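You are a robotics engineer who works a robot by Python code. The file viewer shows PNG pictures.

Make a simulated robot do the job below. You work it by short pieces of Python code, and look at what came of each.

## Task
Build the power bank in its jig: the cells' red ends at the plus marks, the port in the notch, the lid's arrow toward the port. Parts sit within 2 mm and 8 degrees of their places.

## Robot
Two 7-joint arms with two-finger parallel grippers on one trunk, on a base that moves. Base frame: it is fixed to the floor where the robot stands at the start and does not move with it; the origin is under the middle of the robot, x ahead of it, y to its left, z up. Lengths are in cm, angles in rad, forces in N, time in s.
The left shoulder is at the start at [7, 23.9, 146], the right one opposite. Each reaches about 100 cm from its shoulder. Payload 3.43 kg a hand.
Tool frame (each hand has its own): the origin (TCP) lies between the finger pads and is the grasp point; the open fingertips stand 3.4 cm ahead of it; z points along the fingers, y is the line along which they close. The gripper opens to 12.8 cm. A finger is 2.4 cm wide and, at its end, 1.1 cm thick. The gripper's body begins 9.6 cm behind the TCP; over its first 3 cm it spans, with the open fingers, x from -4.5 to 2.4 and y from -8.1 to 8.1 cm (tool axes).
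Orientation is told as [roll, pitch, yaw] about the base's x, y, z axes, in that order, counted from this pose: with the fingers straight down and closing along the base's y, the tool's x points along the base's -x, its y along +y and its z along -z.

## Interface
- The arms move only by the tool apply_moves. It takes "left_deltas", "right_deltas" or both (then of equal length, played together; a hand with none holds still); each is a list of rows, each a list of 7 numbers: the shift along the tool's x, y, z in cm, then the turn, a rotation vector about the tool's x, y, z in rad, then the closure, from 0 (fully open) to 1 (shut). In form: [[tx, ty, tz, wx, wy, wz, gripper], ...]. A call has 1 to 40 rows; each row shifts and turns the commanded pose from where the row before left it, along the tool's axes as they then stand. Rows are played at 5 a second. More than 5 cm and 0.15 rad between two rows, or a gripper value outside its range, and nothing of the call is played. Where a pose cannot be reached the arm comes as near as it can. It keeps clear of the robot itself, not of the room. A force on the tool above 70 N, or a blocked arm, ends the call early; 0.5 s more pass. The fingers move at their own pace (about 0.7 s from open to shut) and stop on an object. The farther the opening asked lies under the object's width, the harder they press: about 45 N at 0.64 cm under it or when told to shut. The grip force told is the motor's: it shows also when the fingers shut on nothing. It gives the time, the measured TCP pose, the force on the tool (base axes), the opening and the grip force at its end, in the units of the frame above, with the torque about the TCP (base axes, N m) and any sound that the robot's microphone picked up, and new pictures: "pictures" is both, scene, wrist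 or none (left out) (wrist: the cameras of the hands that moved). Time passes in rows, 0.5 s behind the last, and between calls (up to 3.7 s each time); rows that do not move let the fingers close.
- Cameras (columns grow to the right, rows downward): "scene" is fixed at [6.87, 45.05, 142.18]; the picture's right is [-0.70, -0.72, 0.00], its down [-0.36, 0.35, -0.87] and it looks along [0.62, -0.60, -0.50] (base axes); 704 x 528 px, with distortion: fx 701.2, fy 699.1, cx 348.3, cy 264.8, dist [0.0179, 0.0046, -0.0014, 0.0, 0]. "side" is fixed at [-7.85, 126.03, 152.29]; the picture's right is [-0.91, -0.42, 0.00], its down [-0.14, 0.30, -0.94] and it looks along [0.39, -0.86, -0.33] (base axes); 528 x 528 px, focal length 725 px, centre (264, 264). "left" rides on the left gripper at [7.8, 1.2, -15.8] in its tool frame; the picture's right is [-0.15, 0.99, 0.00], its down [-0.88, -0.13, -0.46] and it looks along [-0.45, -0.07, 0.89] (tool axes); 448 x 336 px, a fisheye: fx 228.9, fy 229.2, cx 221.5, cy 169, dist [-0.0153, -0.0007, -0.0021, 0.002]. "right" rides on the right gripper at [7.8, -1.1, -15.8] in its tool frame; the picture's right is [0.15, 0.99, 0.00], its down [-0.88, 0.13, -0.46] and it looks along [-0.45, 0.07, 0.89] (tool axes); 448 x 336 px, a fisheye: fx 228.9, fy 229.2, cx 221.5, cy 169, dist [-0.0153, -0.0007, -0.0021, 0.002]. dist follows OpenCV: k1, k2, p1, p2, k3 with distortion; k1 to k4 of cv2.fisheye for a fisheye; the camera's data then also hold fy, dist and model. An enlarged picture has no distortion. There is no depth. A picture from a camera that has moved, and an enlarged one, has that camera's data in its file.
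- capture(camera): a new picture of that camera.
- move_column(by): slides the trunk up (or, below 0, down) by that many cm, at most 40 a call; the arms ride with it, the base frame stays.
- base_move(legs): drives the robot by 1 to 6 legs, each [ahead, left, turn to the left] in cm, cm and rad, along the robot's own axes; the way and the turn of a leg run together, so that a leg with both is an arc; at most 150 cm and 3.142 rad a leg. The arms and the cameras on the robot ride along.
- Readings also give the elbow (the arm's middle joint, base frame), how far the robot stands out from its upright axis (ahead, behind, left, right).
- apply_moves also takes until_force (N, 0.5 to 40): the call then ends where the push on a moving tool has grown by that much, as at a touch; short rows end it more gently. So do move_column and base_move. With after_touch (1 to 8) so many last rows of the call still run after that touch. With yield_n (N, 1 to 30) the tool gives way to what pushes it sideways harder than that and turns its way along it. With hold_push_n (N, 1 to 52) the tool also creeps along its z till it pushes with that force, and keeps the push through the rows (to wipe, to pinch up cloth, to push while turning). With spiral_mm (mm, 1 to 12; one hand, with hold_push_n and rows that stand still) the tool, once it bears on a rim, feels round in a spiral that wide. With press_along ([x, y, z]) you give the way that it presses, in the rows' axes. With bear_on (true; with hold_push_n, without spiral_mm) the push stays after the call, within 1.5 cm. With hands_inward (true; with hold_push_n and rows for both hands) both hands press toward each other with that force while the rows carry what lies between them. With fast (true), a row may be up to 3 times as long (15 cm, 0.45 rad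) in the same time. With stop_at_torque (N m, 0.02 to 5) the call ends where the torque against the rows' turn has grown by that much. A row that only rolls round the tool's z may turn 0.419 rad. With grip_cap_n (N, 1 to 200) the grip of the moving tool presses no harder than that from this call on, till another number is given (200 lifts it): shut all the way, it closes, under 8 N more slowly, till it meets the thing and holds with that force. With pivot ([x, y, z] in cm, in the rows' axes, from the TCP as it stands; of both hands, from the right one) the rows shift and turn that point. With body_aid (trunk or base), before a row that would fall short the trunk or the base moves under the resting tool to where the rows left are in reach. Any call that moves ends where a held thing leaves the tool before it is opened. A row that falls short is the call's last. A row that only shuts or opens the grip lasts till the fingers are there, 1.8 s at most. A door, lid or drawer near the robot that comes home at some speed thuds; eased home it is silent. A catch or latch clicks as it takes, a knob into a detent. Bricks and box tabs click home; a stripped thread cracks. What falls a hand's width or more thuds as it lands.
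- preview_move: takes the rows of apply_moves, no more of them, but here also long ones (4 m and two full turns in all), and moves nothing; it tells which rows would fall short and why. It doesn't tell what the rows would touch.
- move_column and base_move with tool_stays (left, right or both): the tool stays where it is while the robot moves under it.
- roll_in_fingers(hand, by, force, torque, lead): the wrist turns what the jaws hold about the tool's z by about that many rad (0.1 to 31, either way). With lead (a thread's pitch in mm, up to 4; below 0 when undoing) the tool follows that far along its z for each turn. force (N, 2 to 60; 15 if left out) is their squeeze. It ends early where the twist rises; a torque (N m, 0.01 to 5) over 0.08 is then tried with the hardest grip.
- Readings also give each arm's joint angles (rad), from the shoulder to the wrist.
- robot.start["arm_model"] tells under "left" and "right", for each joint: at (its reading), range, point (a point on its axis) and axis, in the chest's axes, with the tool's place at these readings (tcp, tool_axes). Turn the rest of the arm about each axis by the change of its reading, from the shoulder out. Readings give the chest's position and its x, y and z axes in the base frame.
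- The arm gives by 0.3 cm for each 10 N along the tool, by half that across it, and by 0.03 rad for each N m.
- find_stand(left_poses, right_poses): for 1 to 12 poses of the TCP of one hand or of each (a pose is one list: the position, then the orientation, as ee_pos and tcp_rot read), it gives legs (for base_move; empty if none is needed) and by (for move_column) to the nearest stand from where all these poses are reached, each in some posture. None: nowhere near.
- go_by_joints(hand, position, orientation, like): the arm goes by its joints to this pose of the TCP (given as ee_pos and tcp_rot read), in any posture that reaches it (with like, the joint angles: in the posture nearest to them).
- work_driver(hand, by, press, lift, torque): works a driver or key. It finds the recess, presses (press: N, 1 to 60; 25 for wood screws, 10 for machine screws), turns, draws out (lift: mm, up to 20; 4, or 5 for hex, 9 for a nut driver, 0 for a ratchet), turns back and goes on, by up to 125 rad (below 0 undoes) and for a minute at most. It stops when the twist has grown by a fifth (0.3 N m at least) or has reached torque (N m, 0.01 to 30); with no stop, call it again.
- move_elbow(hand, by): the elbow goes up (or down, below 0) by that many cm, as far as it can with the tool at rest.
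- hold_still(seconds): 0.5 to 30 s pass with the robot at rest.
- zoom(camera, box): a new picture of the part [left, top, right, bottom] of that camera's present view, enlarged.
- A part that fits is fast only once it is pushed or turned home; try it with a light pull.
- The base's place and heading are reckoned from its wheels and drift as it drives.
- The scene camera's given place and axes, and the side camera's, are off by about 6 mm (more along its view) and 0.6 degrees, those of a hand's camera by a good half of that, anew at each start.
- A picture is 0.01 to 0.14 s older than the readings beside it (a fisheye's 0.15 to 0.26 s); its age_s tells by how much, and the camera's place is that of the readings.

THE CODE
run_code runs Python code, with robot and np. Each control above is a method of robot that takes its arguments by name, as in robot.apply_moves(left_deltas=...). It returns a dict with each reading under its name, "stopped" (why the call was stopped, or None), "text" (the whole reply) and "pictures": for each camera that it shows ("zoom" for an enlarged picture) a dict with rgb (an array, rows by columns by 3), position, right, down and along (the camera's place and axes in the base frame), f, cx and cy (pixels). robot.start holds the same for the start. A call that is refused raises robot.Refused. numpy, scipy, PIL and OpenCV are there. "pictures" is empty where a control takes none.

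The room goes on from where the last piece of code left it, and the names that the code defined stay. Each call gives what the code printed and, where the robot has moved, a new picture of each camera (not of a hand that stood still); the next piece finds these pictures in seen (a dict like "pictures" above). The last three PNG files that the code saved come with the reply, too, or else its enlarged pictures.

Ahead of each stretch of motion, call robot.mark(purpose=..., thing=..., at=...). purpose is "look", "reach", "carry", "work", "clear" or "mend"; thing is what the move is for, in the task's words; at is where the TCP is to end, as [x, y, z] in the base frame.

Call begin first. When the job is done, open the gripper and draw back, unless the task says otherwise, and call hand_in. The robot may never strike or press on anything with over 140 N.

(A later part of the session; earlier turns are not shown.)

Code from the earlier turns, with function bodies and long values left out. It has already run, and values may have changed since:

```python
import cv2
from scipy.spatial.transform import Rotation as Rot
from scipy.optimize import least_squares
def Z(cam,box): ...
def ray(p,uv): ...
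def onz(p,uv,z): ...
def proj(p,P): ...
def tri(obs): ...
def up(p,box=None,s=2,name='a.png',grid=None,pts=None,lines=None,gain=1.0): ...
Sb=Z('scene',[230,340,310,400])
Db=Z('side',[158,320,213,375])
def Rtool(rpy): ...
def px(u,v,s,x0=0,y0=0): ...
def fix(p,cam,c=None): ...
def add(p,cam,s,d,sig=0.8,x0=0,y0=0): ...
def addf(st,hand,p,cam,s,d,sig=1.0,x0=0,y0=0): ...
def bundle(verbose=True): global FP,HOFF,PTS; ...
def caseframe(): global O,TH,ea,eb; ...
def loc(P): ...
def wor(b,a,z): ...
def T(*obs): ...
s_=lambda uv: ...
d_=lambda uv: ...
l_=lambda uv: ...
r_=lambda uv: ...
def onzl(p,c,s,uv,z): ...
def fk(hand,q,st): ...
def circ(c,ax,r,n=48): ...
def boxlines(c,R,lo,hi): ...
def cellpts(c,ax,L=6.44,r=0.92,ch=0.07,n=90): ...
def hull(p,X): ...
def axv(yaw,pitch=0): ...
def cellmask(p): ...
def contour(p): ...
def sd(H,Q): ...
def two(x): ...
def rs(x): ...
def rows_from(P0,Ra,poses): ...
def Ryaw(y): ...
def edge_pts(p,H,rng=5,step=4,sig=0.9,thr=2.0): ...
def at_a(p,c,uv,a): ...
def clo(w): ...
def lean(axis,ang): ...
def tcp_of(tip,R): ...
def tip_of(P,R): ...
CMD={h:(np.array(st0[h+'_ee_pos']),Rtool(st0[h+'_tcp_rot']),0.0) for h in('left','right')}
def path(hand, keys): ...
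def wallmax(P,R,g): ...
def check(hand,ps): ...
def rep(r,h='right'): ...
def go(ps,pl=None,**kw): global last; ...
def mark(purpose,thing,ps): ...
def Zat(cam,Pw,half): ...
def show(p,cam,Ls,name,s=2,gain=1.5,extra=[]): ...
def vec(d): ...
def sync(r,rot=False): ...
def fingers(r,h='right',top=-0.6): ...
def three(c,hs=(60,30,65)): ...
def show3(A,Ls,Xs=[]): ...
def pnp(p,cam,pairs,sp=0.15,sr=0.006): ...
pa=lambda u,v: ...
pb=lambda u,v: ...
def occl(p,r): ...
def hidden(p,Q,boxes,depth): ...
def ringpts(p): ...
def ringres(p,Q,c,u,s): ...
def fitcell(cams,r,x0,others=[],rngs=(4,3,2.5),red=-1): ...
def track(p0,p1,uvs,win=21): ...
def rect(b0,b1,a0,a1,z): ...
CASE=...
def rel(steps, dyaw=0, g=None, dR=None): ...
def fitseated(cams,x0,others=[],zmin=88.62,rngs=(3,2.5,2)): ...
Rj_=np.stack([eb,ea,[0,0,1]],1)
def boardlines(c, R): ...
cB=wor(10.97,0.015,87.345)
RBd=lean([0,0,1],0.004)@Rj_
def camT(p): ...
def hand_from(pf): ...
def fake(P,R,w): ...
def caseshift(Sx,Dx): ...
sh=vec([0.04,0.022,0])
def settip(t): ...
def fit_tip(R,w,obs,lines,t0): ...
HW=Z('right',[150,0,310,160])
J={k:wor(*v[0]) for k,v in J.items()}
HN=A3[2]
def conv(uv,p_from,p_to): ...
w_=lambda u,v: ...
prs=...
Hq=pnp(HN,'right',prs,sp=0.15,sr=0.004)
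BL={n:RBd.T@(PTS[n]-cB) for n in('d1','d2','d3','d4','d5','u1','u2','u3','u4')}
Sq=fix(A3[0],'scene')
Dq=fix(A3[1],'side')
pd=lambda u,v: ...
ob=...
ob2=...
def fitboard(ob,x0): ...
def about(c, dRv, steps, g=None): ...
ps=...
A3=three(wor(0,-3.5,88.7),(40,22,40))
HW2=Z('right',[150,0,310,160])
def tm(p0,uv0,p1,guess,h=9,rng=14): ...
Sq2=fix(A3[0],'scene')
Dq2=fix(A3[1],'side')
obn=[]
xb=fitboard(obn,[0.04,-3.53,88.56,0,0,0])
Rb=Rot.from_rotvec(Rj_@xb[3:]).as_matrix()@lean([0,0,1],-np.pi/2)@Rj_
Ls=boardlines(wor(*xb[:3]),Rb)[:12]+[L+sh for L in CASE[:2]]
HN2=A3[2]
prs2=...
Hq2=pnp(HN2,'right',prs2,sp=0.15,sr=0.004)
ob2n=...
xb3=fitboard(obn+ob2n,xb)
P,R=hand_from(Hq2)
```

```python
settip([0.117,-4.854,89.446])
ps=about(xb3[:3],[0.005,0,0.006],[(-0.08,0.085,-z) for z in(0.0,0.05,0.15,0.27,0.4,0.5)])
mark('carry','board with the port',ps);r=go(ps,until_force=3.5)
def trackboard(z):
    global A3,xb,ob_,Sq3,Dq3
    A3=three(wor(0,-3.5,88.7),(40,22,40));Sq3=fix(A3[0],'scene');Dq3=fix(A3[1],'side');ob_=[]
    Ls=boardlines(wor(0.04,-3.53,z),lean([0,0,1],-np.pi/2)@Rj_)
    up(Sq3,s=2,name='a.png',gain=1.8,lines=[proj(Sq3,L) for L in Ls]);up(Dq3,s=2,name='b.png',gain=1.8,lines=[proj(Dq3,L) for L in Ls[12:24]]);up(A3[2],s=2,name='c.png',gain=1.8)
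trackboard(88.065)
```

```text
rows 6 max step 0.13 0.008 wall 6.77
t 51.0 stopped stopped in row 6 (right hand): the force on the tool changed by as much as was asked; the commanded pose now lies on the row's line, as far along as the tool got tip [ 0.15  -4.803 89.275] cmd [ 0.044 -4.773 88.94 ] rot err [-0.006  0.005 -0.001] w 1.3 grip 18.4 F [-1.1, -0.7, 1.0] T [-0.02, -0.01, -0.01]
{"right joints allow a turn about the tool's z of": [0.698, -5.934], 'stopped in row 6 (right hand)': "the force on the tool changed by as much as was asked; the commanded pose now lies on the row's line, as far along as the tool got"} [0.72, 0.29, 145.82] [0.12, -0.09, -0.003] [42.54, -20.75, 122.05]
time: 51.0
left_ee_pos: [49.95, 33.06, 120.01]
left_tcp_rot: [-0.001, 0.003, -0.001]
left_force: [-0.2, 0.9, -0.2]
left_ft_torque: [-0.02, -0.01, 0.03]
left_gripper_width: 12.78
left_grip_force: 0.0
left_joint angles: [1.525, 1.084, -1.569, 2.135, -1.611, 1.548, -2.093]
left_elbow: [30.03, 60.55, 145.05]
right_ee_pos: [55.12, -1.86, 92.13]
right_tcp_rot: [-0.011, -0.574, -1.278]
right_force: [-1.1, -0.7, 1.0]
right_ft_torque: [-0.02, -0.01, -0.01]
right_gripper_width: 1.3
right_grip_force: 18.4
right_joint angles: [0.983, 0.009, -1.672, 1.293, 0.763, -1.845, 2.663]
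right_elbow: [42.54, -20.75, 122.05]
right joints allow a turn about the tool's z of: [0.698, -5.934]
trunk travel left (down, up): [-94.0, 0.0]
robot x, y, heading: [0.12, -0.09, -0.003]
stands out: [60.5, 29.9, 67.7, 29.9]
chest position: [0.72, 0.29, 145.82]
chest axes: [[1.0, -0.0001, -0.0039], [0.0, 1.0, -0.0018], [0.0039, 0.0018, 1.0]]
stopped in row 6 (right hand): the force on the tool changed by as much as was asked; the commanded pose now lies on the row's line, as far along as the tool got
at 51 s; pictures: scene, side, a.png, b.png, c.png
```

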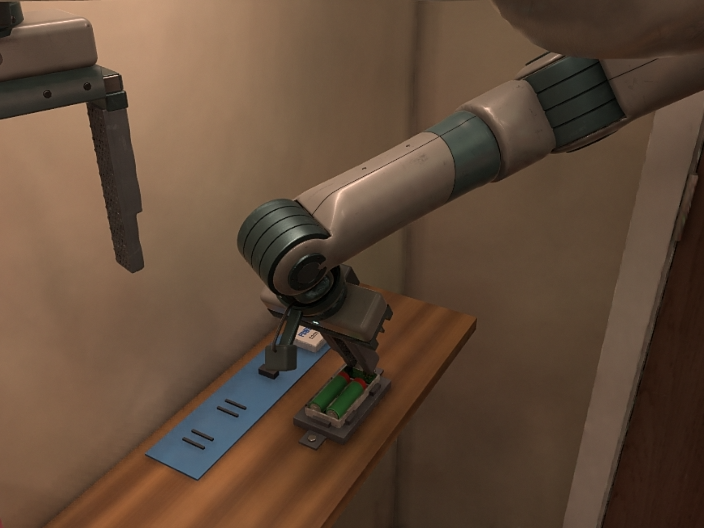

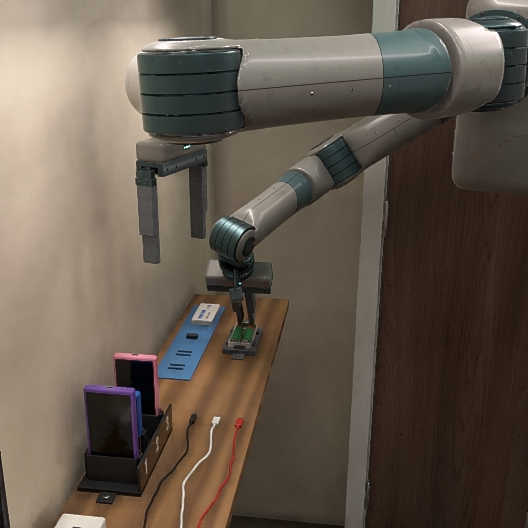

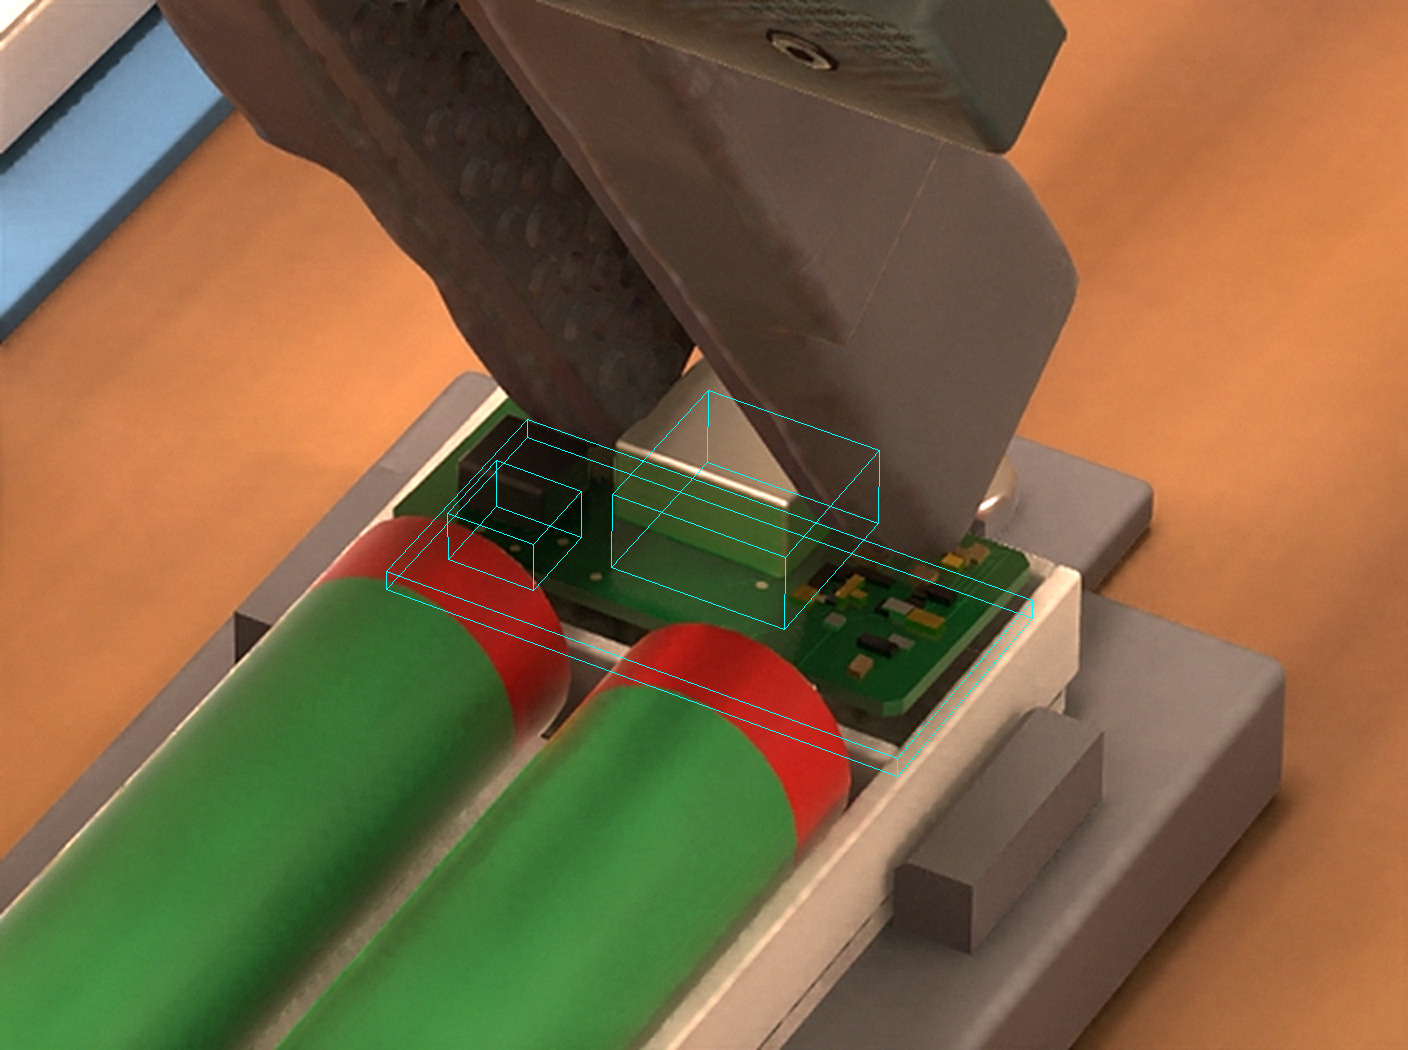

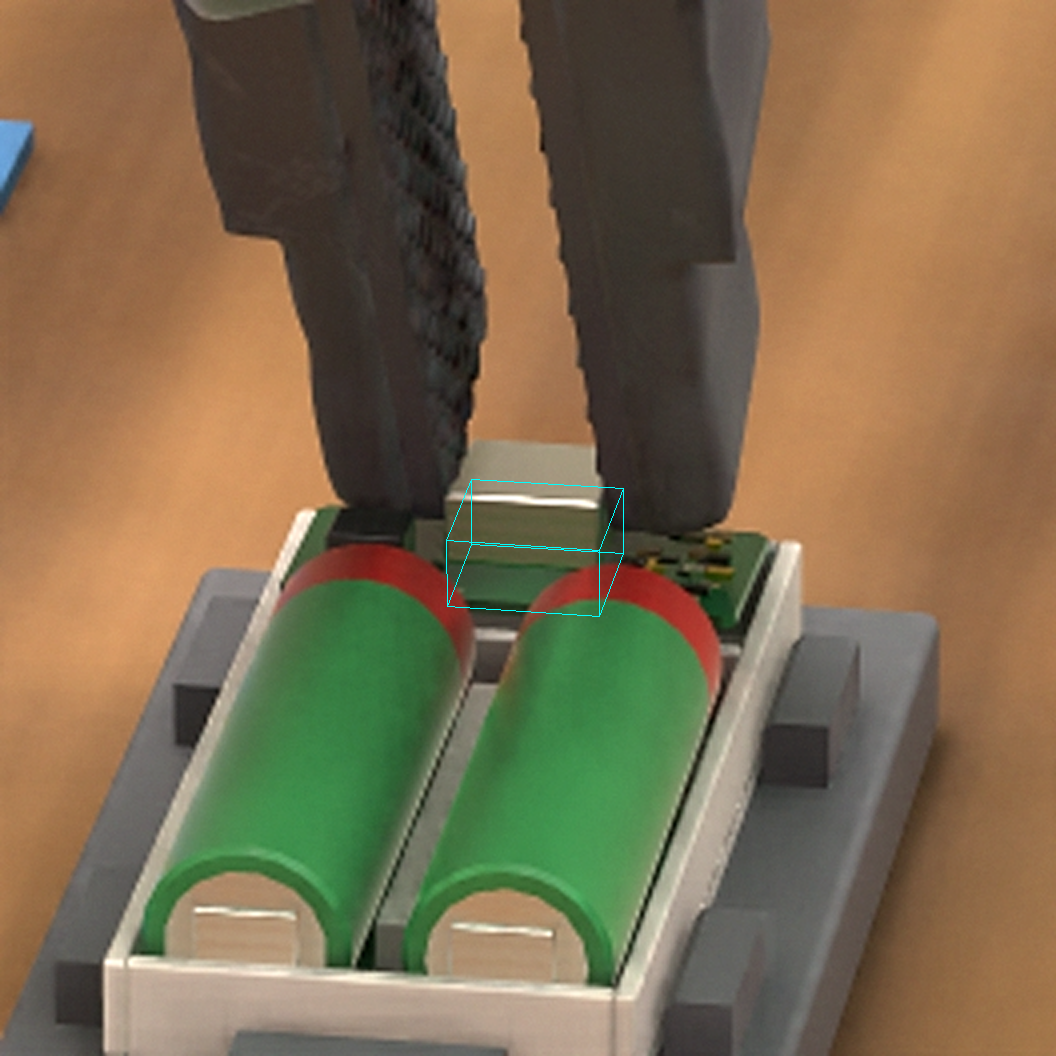

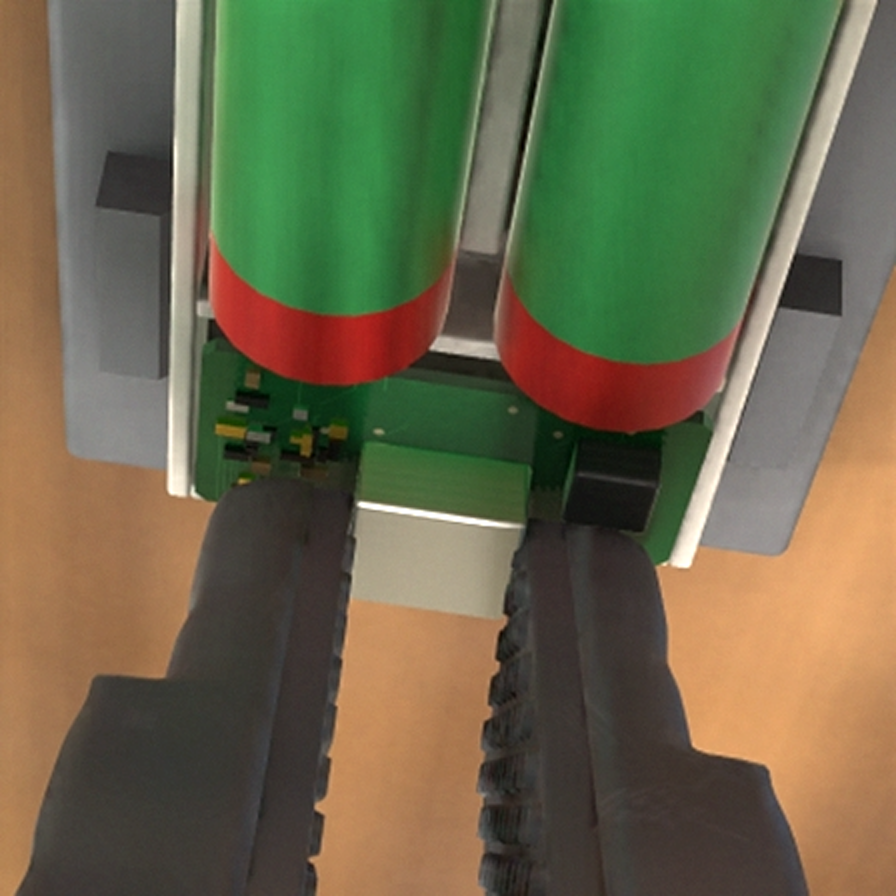

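```python
def measure_board(guess):
    Rn=lean([0,0,1],-np.pi/2)@Rj_;o=[]
    for p,n,uv in obn:
        q=Sq3 if p is Sq2 else Dq3
        u,c=tm(p,uv,q,proj(q,wor(*guess)+Rn@BL[n])[0],7,8)
        if c>0.88: o.append((q,n,u))
    HN3=A3[2];HW3=Z('right',[150,0,310,160]);pr=[]
    for X,uv in prs2[:8]:
        u,c=tm(HN2,uv,HN3,proj(fix(HN3,'right'),X)[0],8,18)
        if c>0.9: pr.append((X,u))
    for X,uv in((PTS['C']+sh,(447,546)),(PTS['D']+sh,(928,638)),(PTS['bn'],(750,226))):
        u,c=tm(HW,px(*uv,3),HW3,proj(fix(HW3,'right'),X)[0],12,14)
        if c>0.75: pr.append((X,conv(u,HW3,HN3)))
    Hq3=pnp(HN3,'right',pr,sp=0.15,sr=0.004);o2=[]
    for p,n,uv in ob2n:
        u,c=tm(p,uv,HN3,conv(uv,p,HN3),6,8)
        if c>0.85: o2.append((Hq3,n,u));print(n,(u-conv(uv,p,HN3)).round(1),end=' ')
    print([n for p,n,u in o])
    fitboard(o,[*guess,0,0,0]);x=fitboard(o+o2,[*guess,0,0,0])
    P,R=hand_from(Hq3);print('tip',loc(tip_of(P,R)));return x,loc(tip_of(P,R))
xb,tp=measure_board([0.04,-3.6,88.44])
```

```text
pnp shift [0.076 0.156 0.089] [ 0.004 -0.001 -0.001] res [ 1.8  0.7 -0.3 -2.3 -0.6 -1.1 -1.1  0.2 -1.4  1.8  0.5  0.1 -0.   1.1  1.8  3.2 -0.7 -1.2 -0.2 -2.2]
d1 [0.1 0.4] d2 [0.2 0.3] d3 [0.3 0.5] u2 [0.1 0.5] u3 [0.3 0.3] cap [-0.   0.4] ['d1', 'd2', 'd3', 'u2', 'u3', 'cap', 'u2', 'u3']
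board [ 0.063 -3.597 88.471 -0.017  0.005 -0.004] rms 0.73
board [ 0.055 -3.583 88.478 -0.004  0.007 -0.004] rms 0.74
tip [ 0.058 -4.844 89.315]
at 51 s; pictures: 147_zoom.png
```

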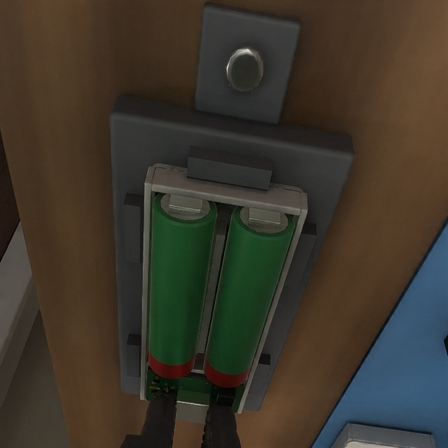

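```python
settip(tp)
ps=rel([(-0.015,0.06,0.04),(-0.015,0.10,0.04)]+[(-0.015,0.10,-z) for z in(0.03,0.13,0.25,0.38,0.5)])
mark('carry','board with the port',ps);r=go(ps,until_force=3.5)
zb=87.97 if not r['stopped'] else 88.44+(loc(tip_of(r['right_ee_pos'],Rtool(r['right_tcp_rot'])))[2]-89.275)
trackboard(zb)
```

```text
rows 7 max step 0.13 0.0 wall 6.77
t 52.9 stopped None tip [ 0.042 -4.821 88.734] cmd [ 0.043 -4.744 88.815] rot err [ 0.002 -0.    -0.002] w 1.3 grip 18.3 F [-0.4, -0.6, 0.6] T [-0.03, 0.0, 0.02]
{"right joints allow a turn about the tool's z of": [1.047, -5.934]} [0.72, 0.29, 145.82] [0.12, -0.09, -0.003] [42.12, -20.99, 121.75]
at 53 s; pictures: scene, right, side, a.png, b.png, c.png
```

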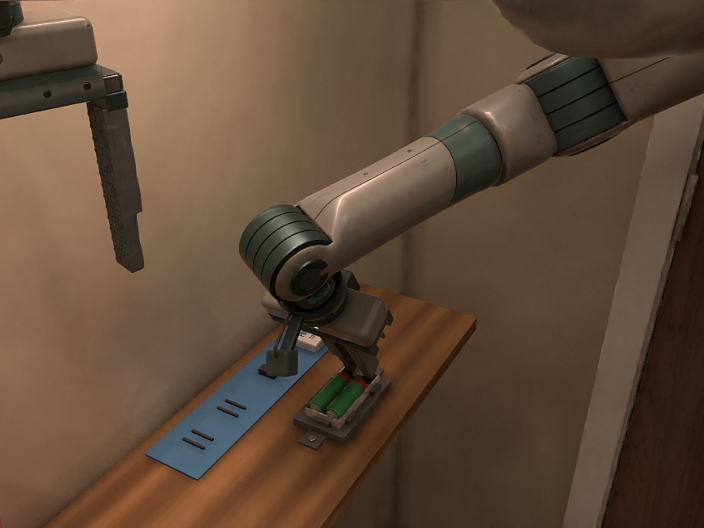

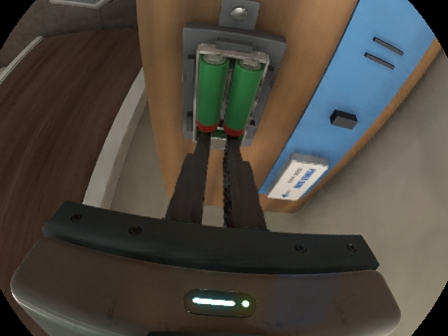

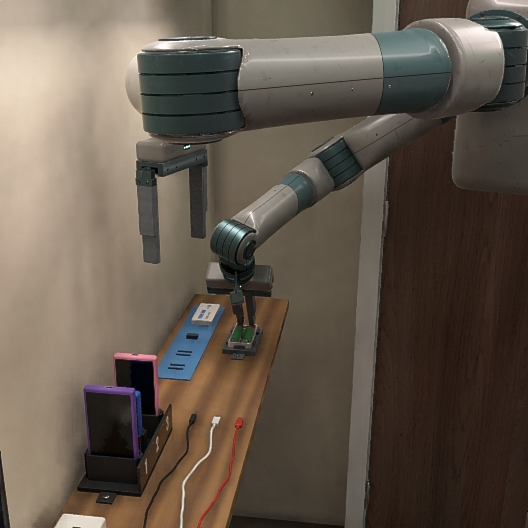

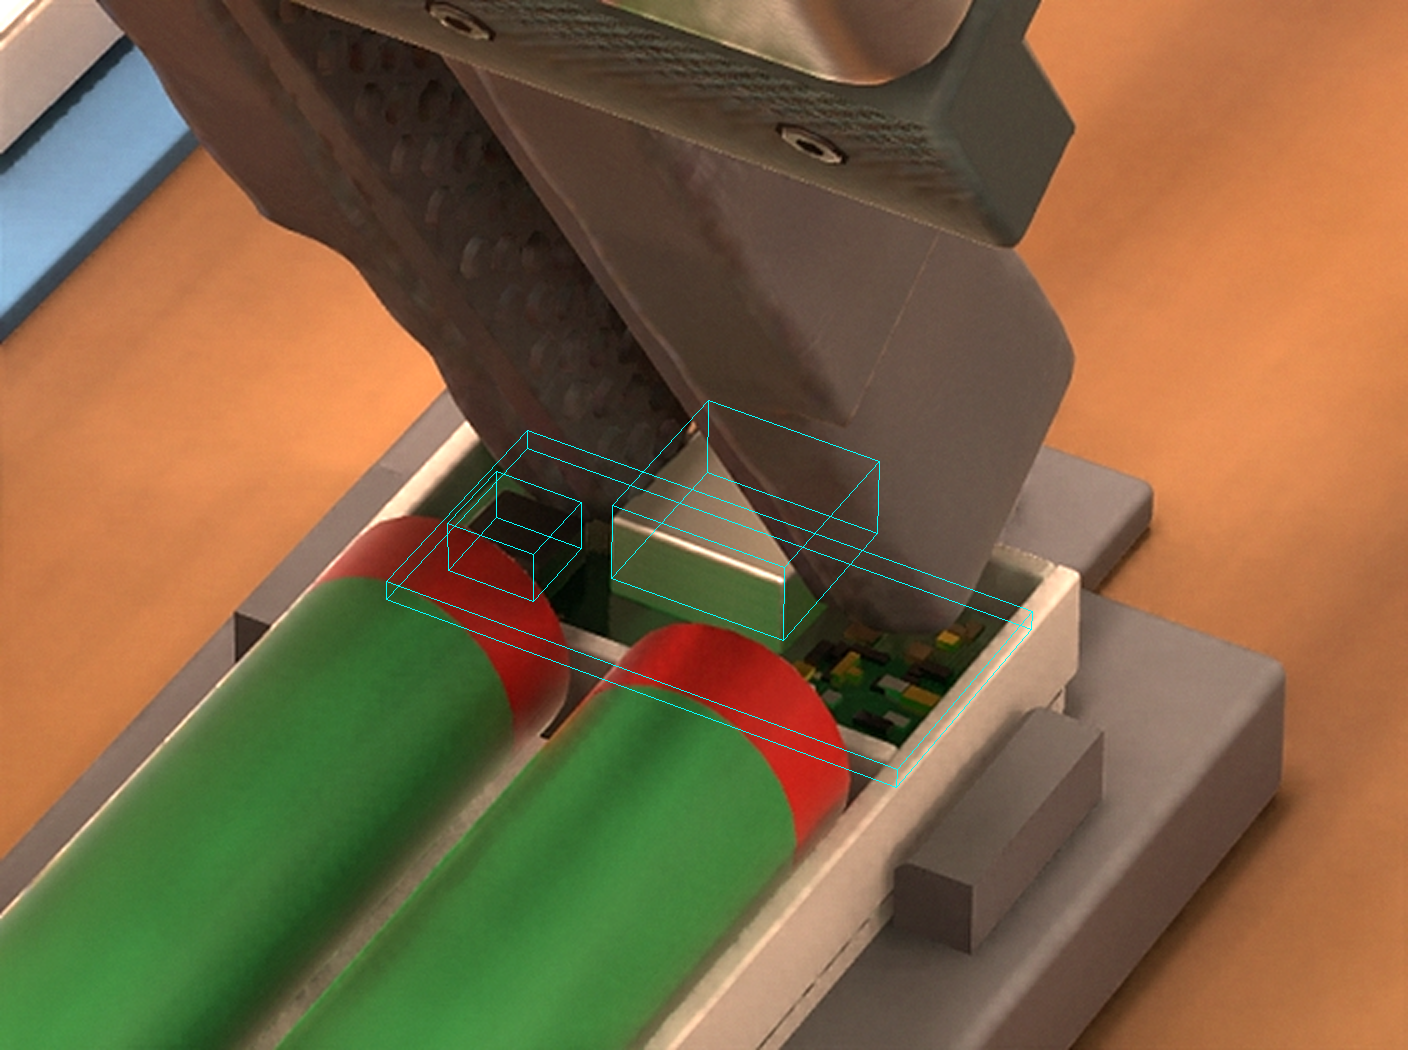

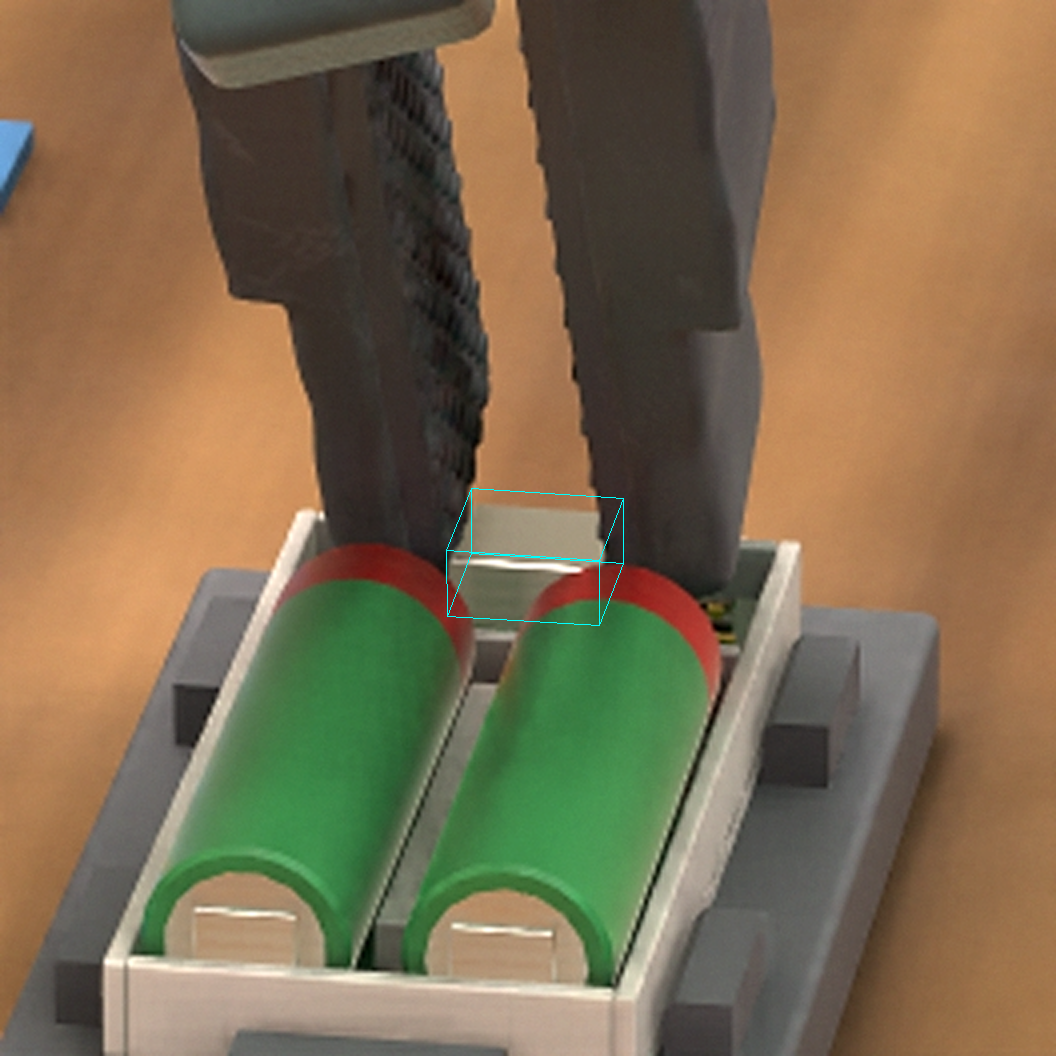

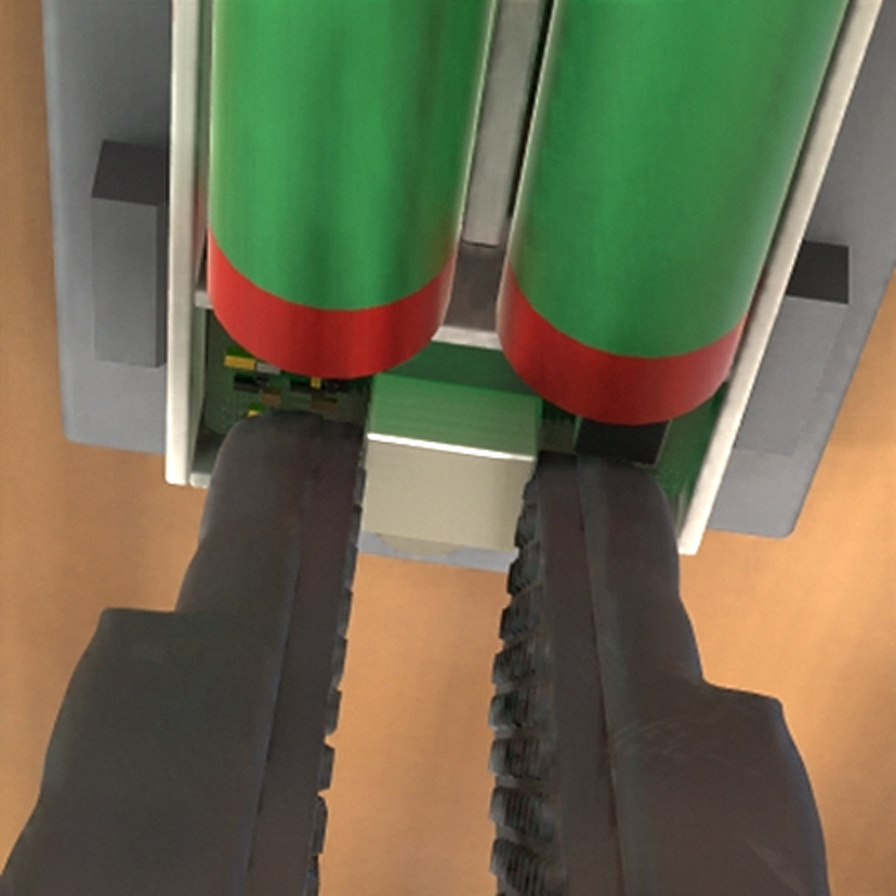

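```python
ps=rel([(0.02,0.0,-z) for z in(0.1,0.2,0.3,0.4,0.5,0.6,0.7)])
mark('work','board with the port',rel([(0,0,-0.3)]));r=go(ps,until_force=12,grip_cap_n=28)
trackboard(87.57)
```

```text
rows 7 max step 0.1 0.0 wall 6.79
t 54.5 stopped None tip [ 0.01  -4.762 88.36 ] cmd [ 0.063 -4.744 88.115] rot err [-0.006 -0.004 -0.   ] w 1.28 grip 26.6 F [0.4, -0.2, 9.1] T [-0.19, -0.06, 0.0]
{"right joints allow a turn about the tool's z of": [0.873, -5.76]} [0.42, 0.27, 146.01] [0.12, -0.09, -0.003] [42.24, -20.67, 121.54]
at 55 s; pictures: scene, side, a.png, b.png, c.png
```

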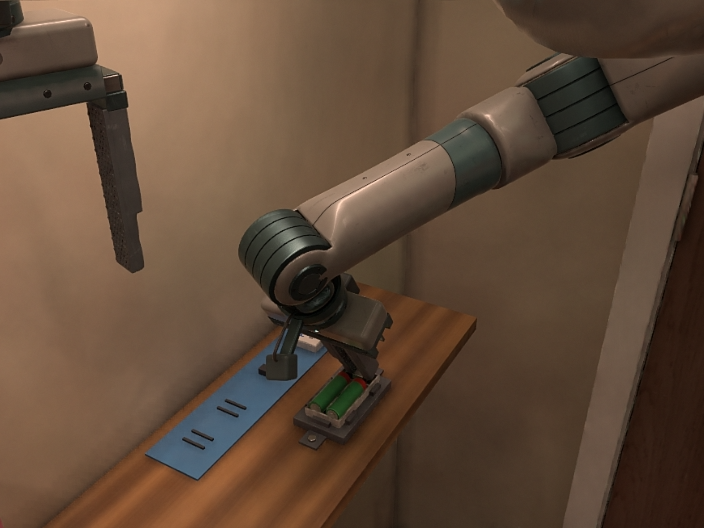

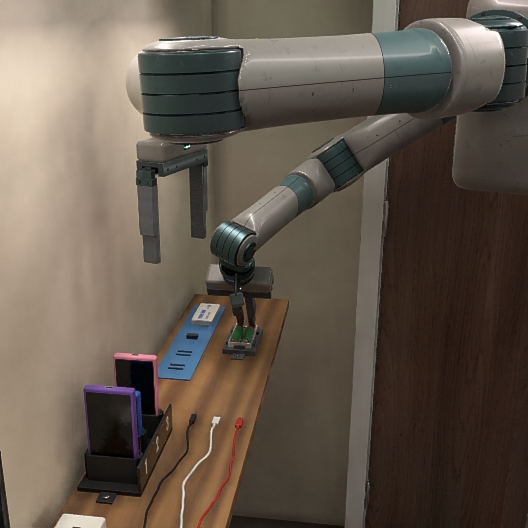

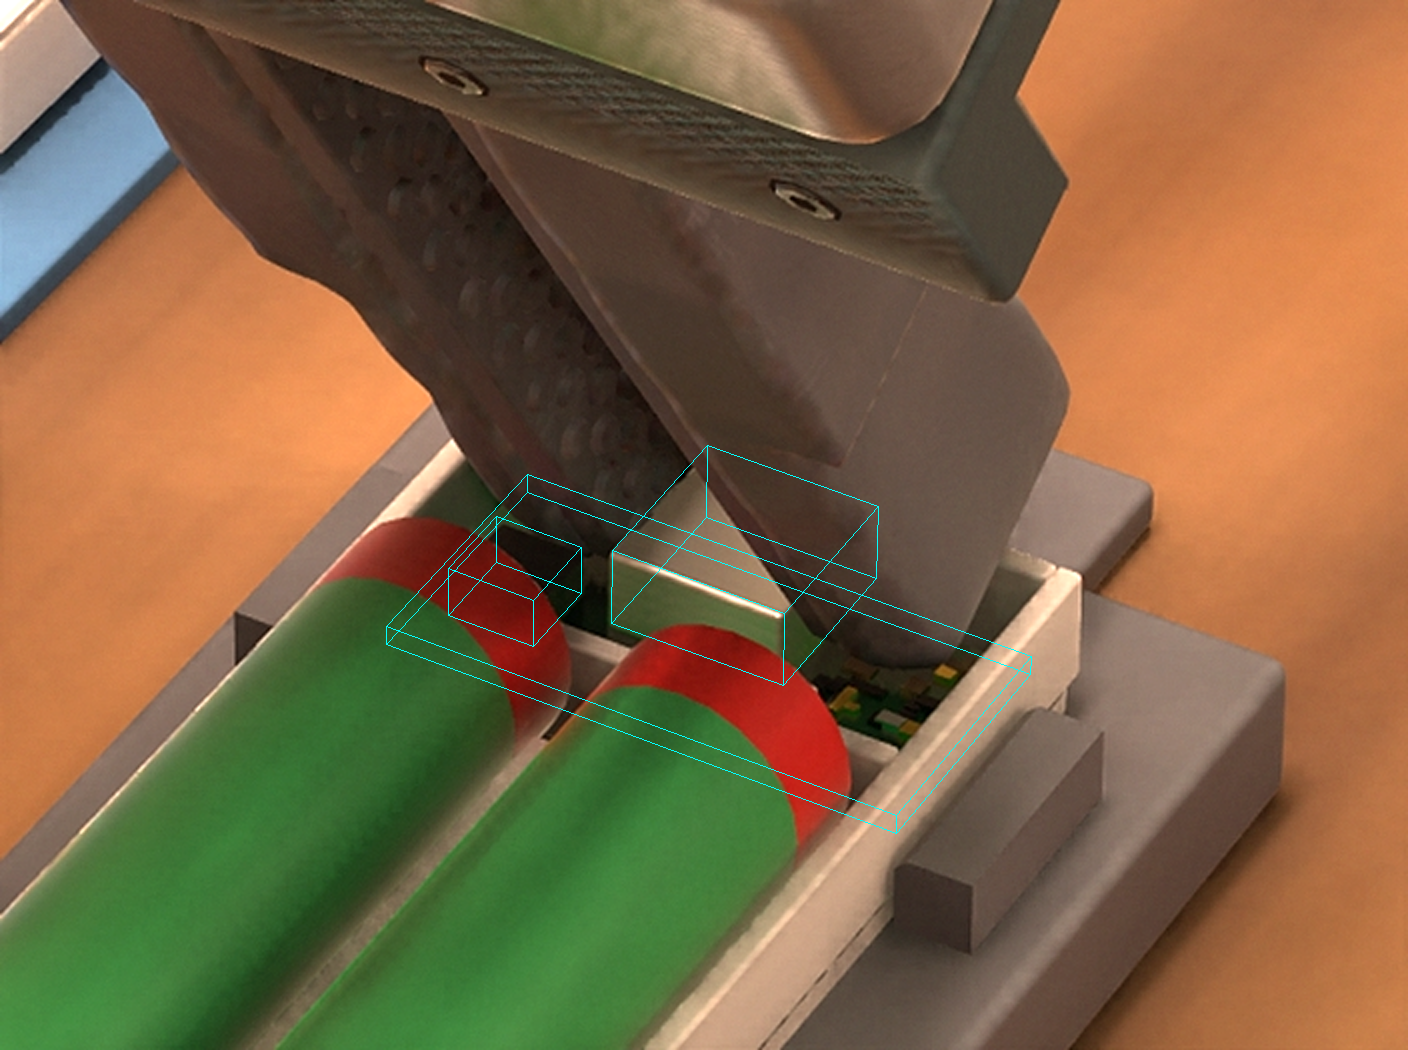

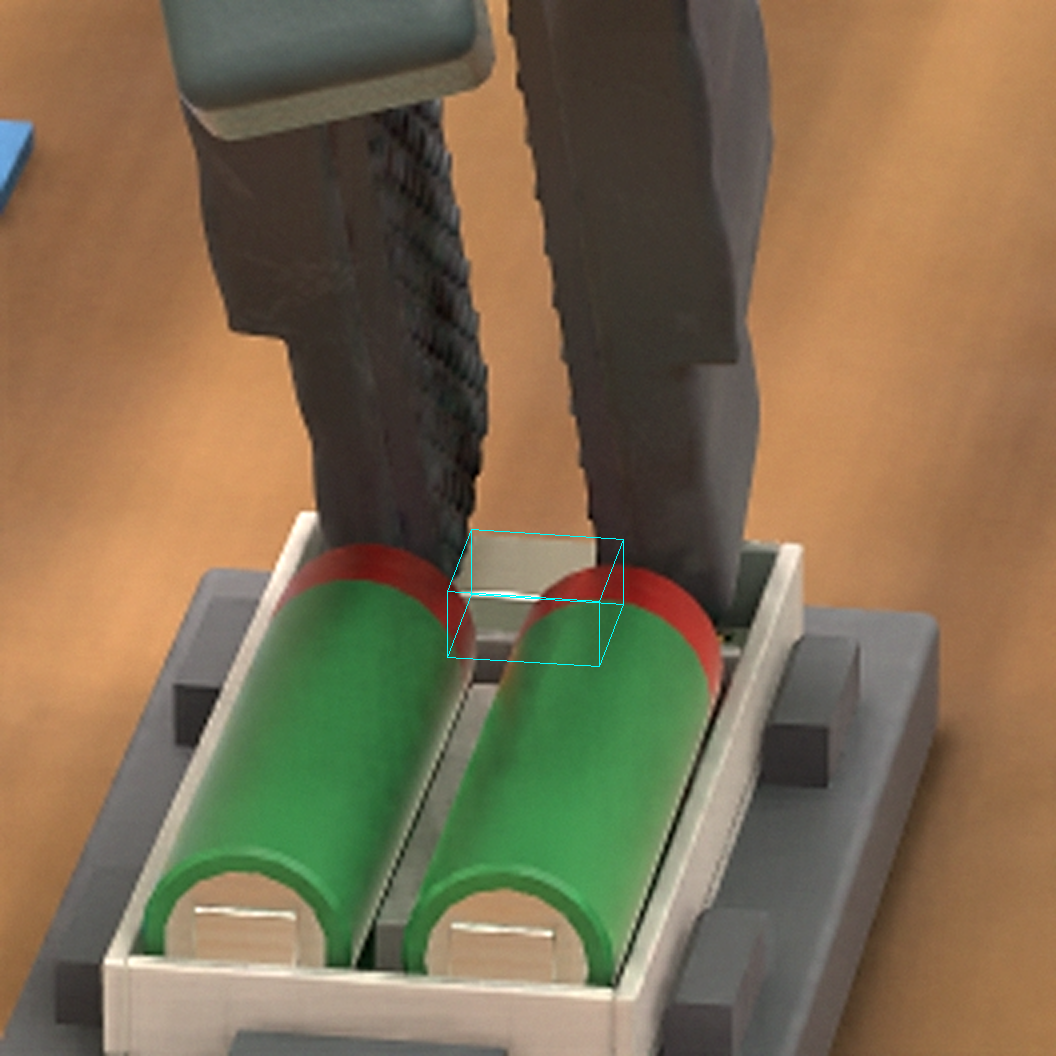

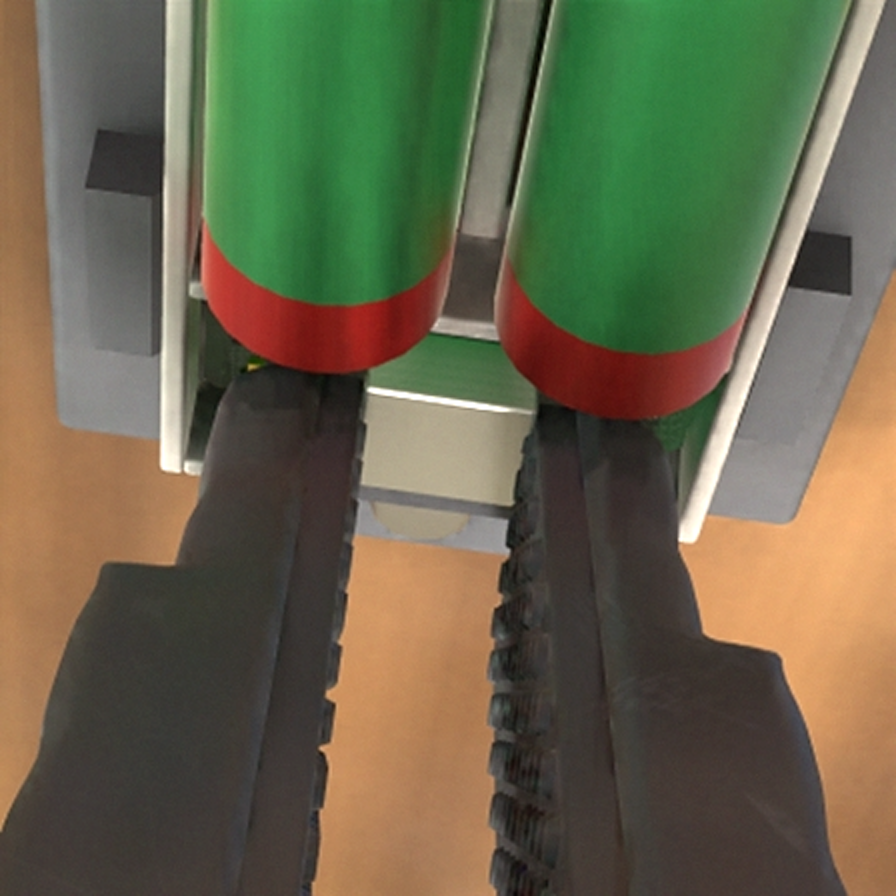

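```python
ps=rel([(0,0.0,-z) for z in(0.12,0.24,0.36)])
r=go(ps,until_force=12,grip_cap_n=35)
trackboard(87.57)
```

```text
rows 3 max step 0.12 0.0 wall 6.79
t 55.4 stopped None tip [ 0.024 -4.752 88.324] cmd [ 0.063 -4.744 87.755] rot err [-0.009 -0.003  0.   ] w 1.28 grip 26.2 F [-1.2, 0.4, 20.0] T [-0.34, -0.04, 0.04]
{"right joints allow a turn about the tool's z of": [0.873, -5.76]} [0.38, 0.31, 145.87] [0.12, -0.09, -0.003] [42.0, -20.79, 121.44]
at 55 s; pictures: scene, side, a.png, b.png, c.png
```

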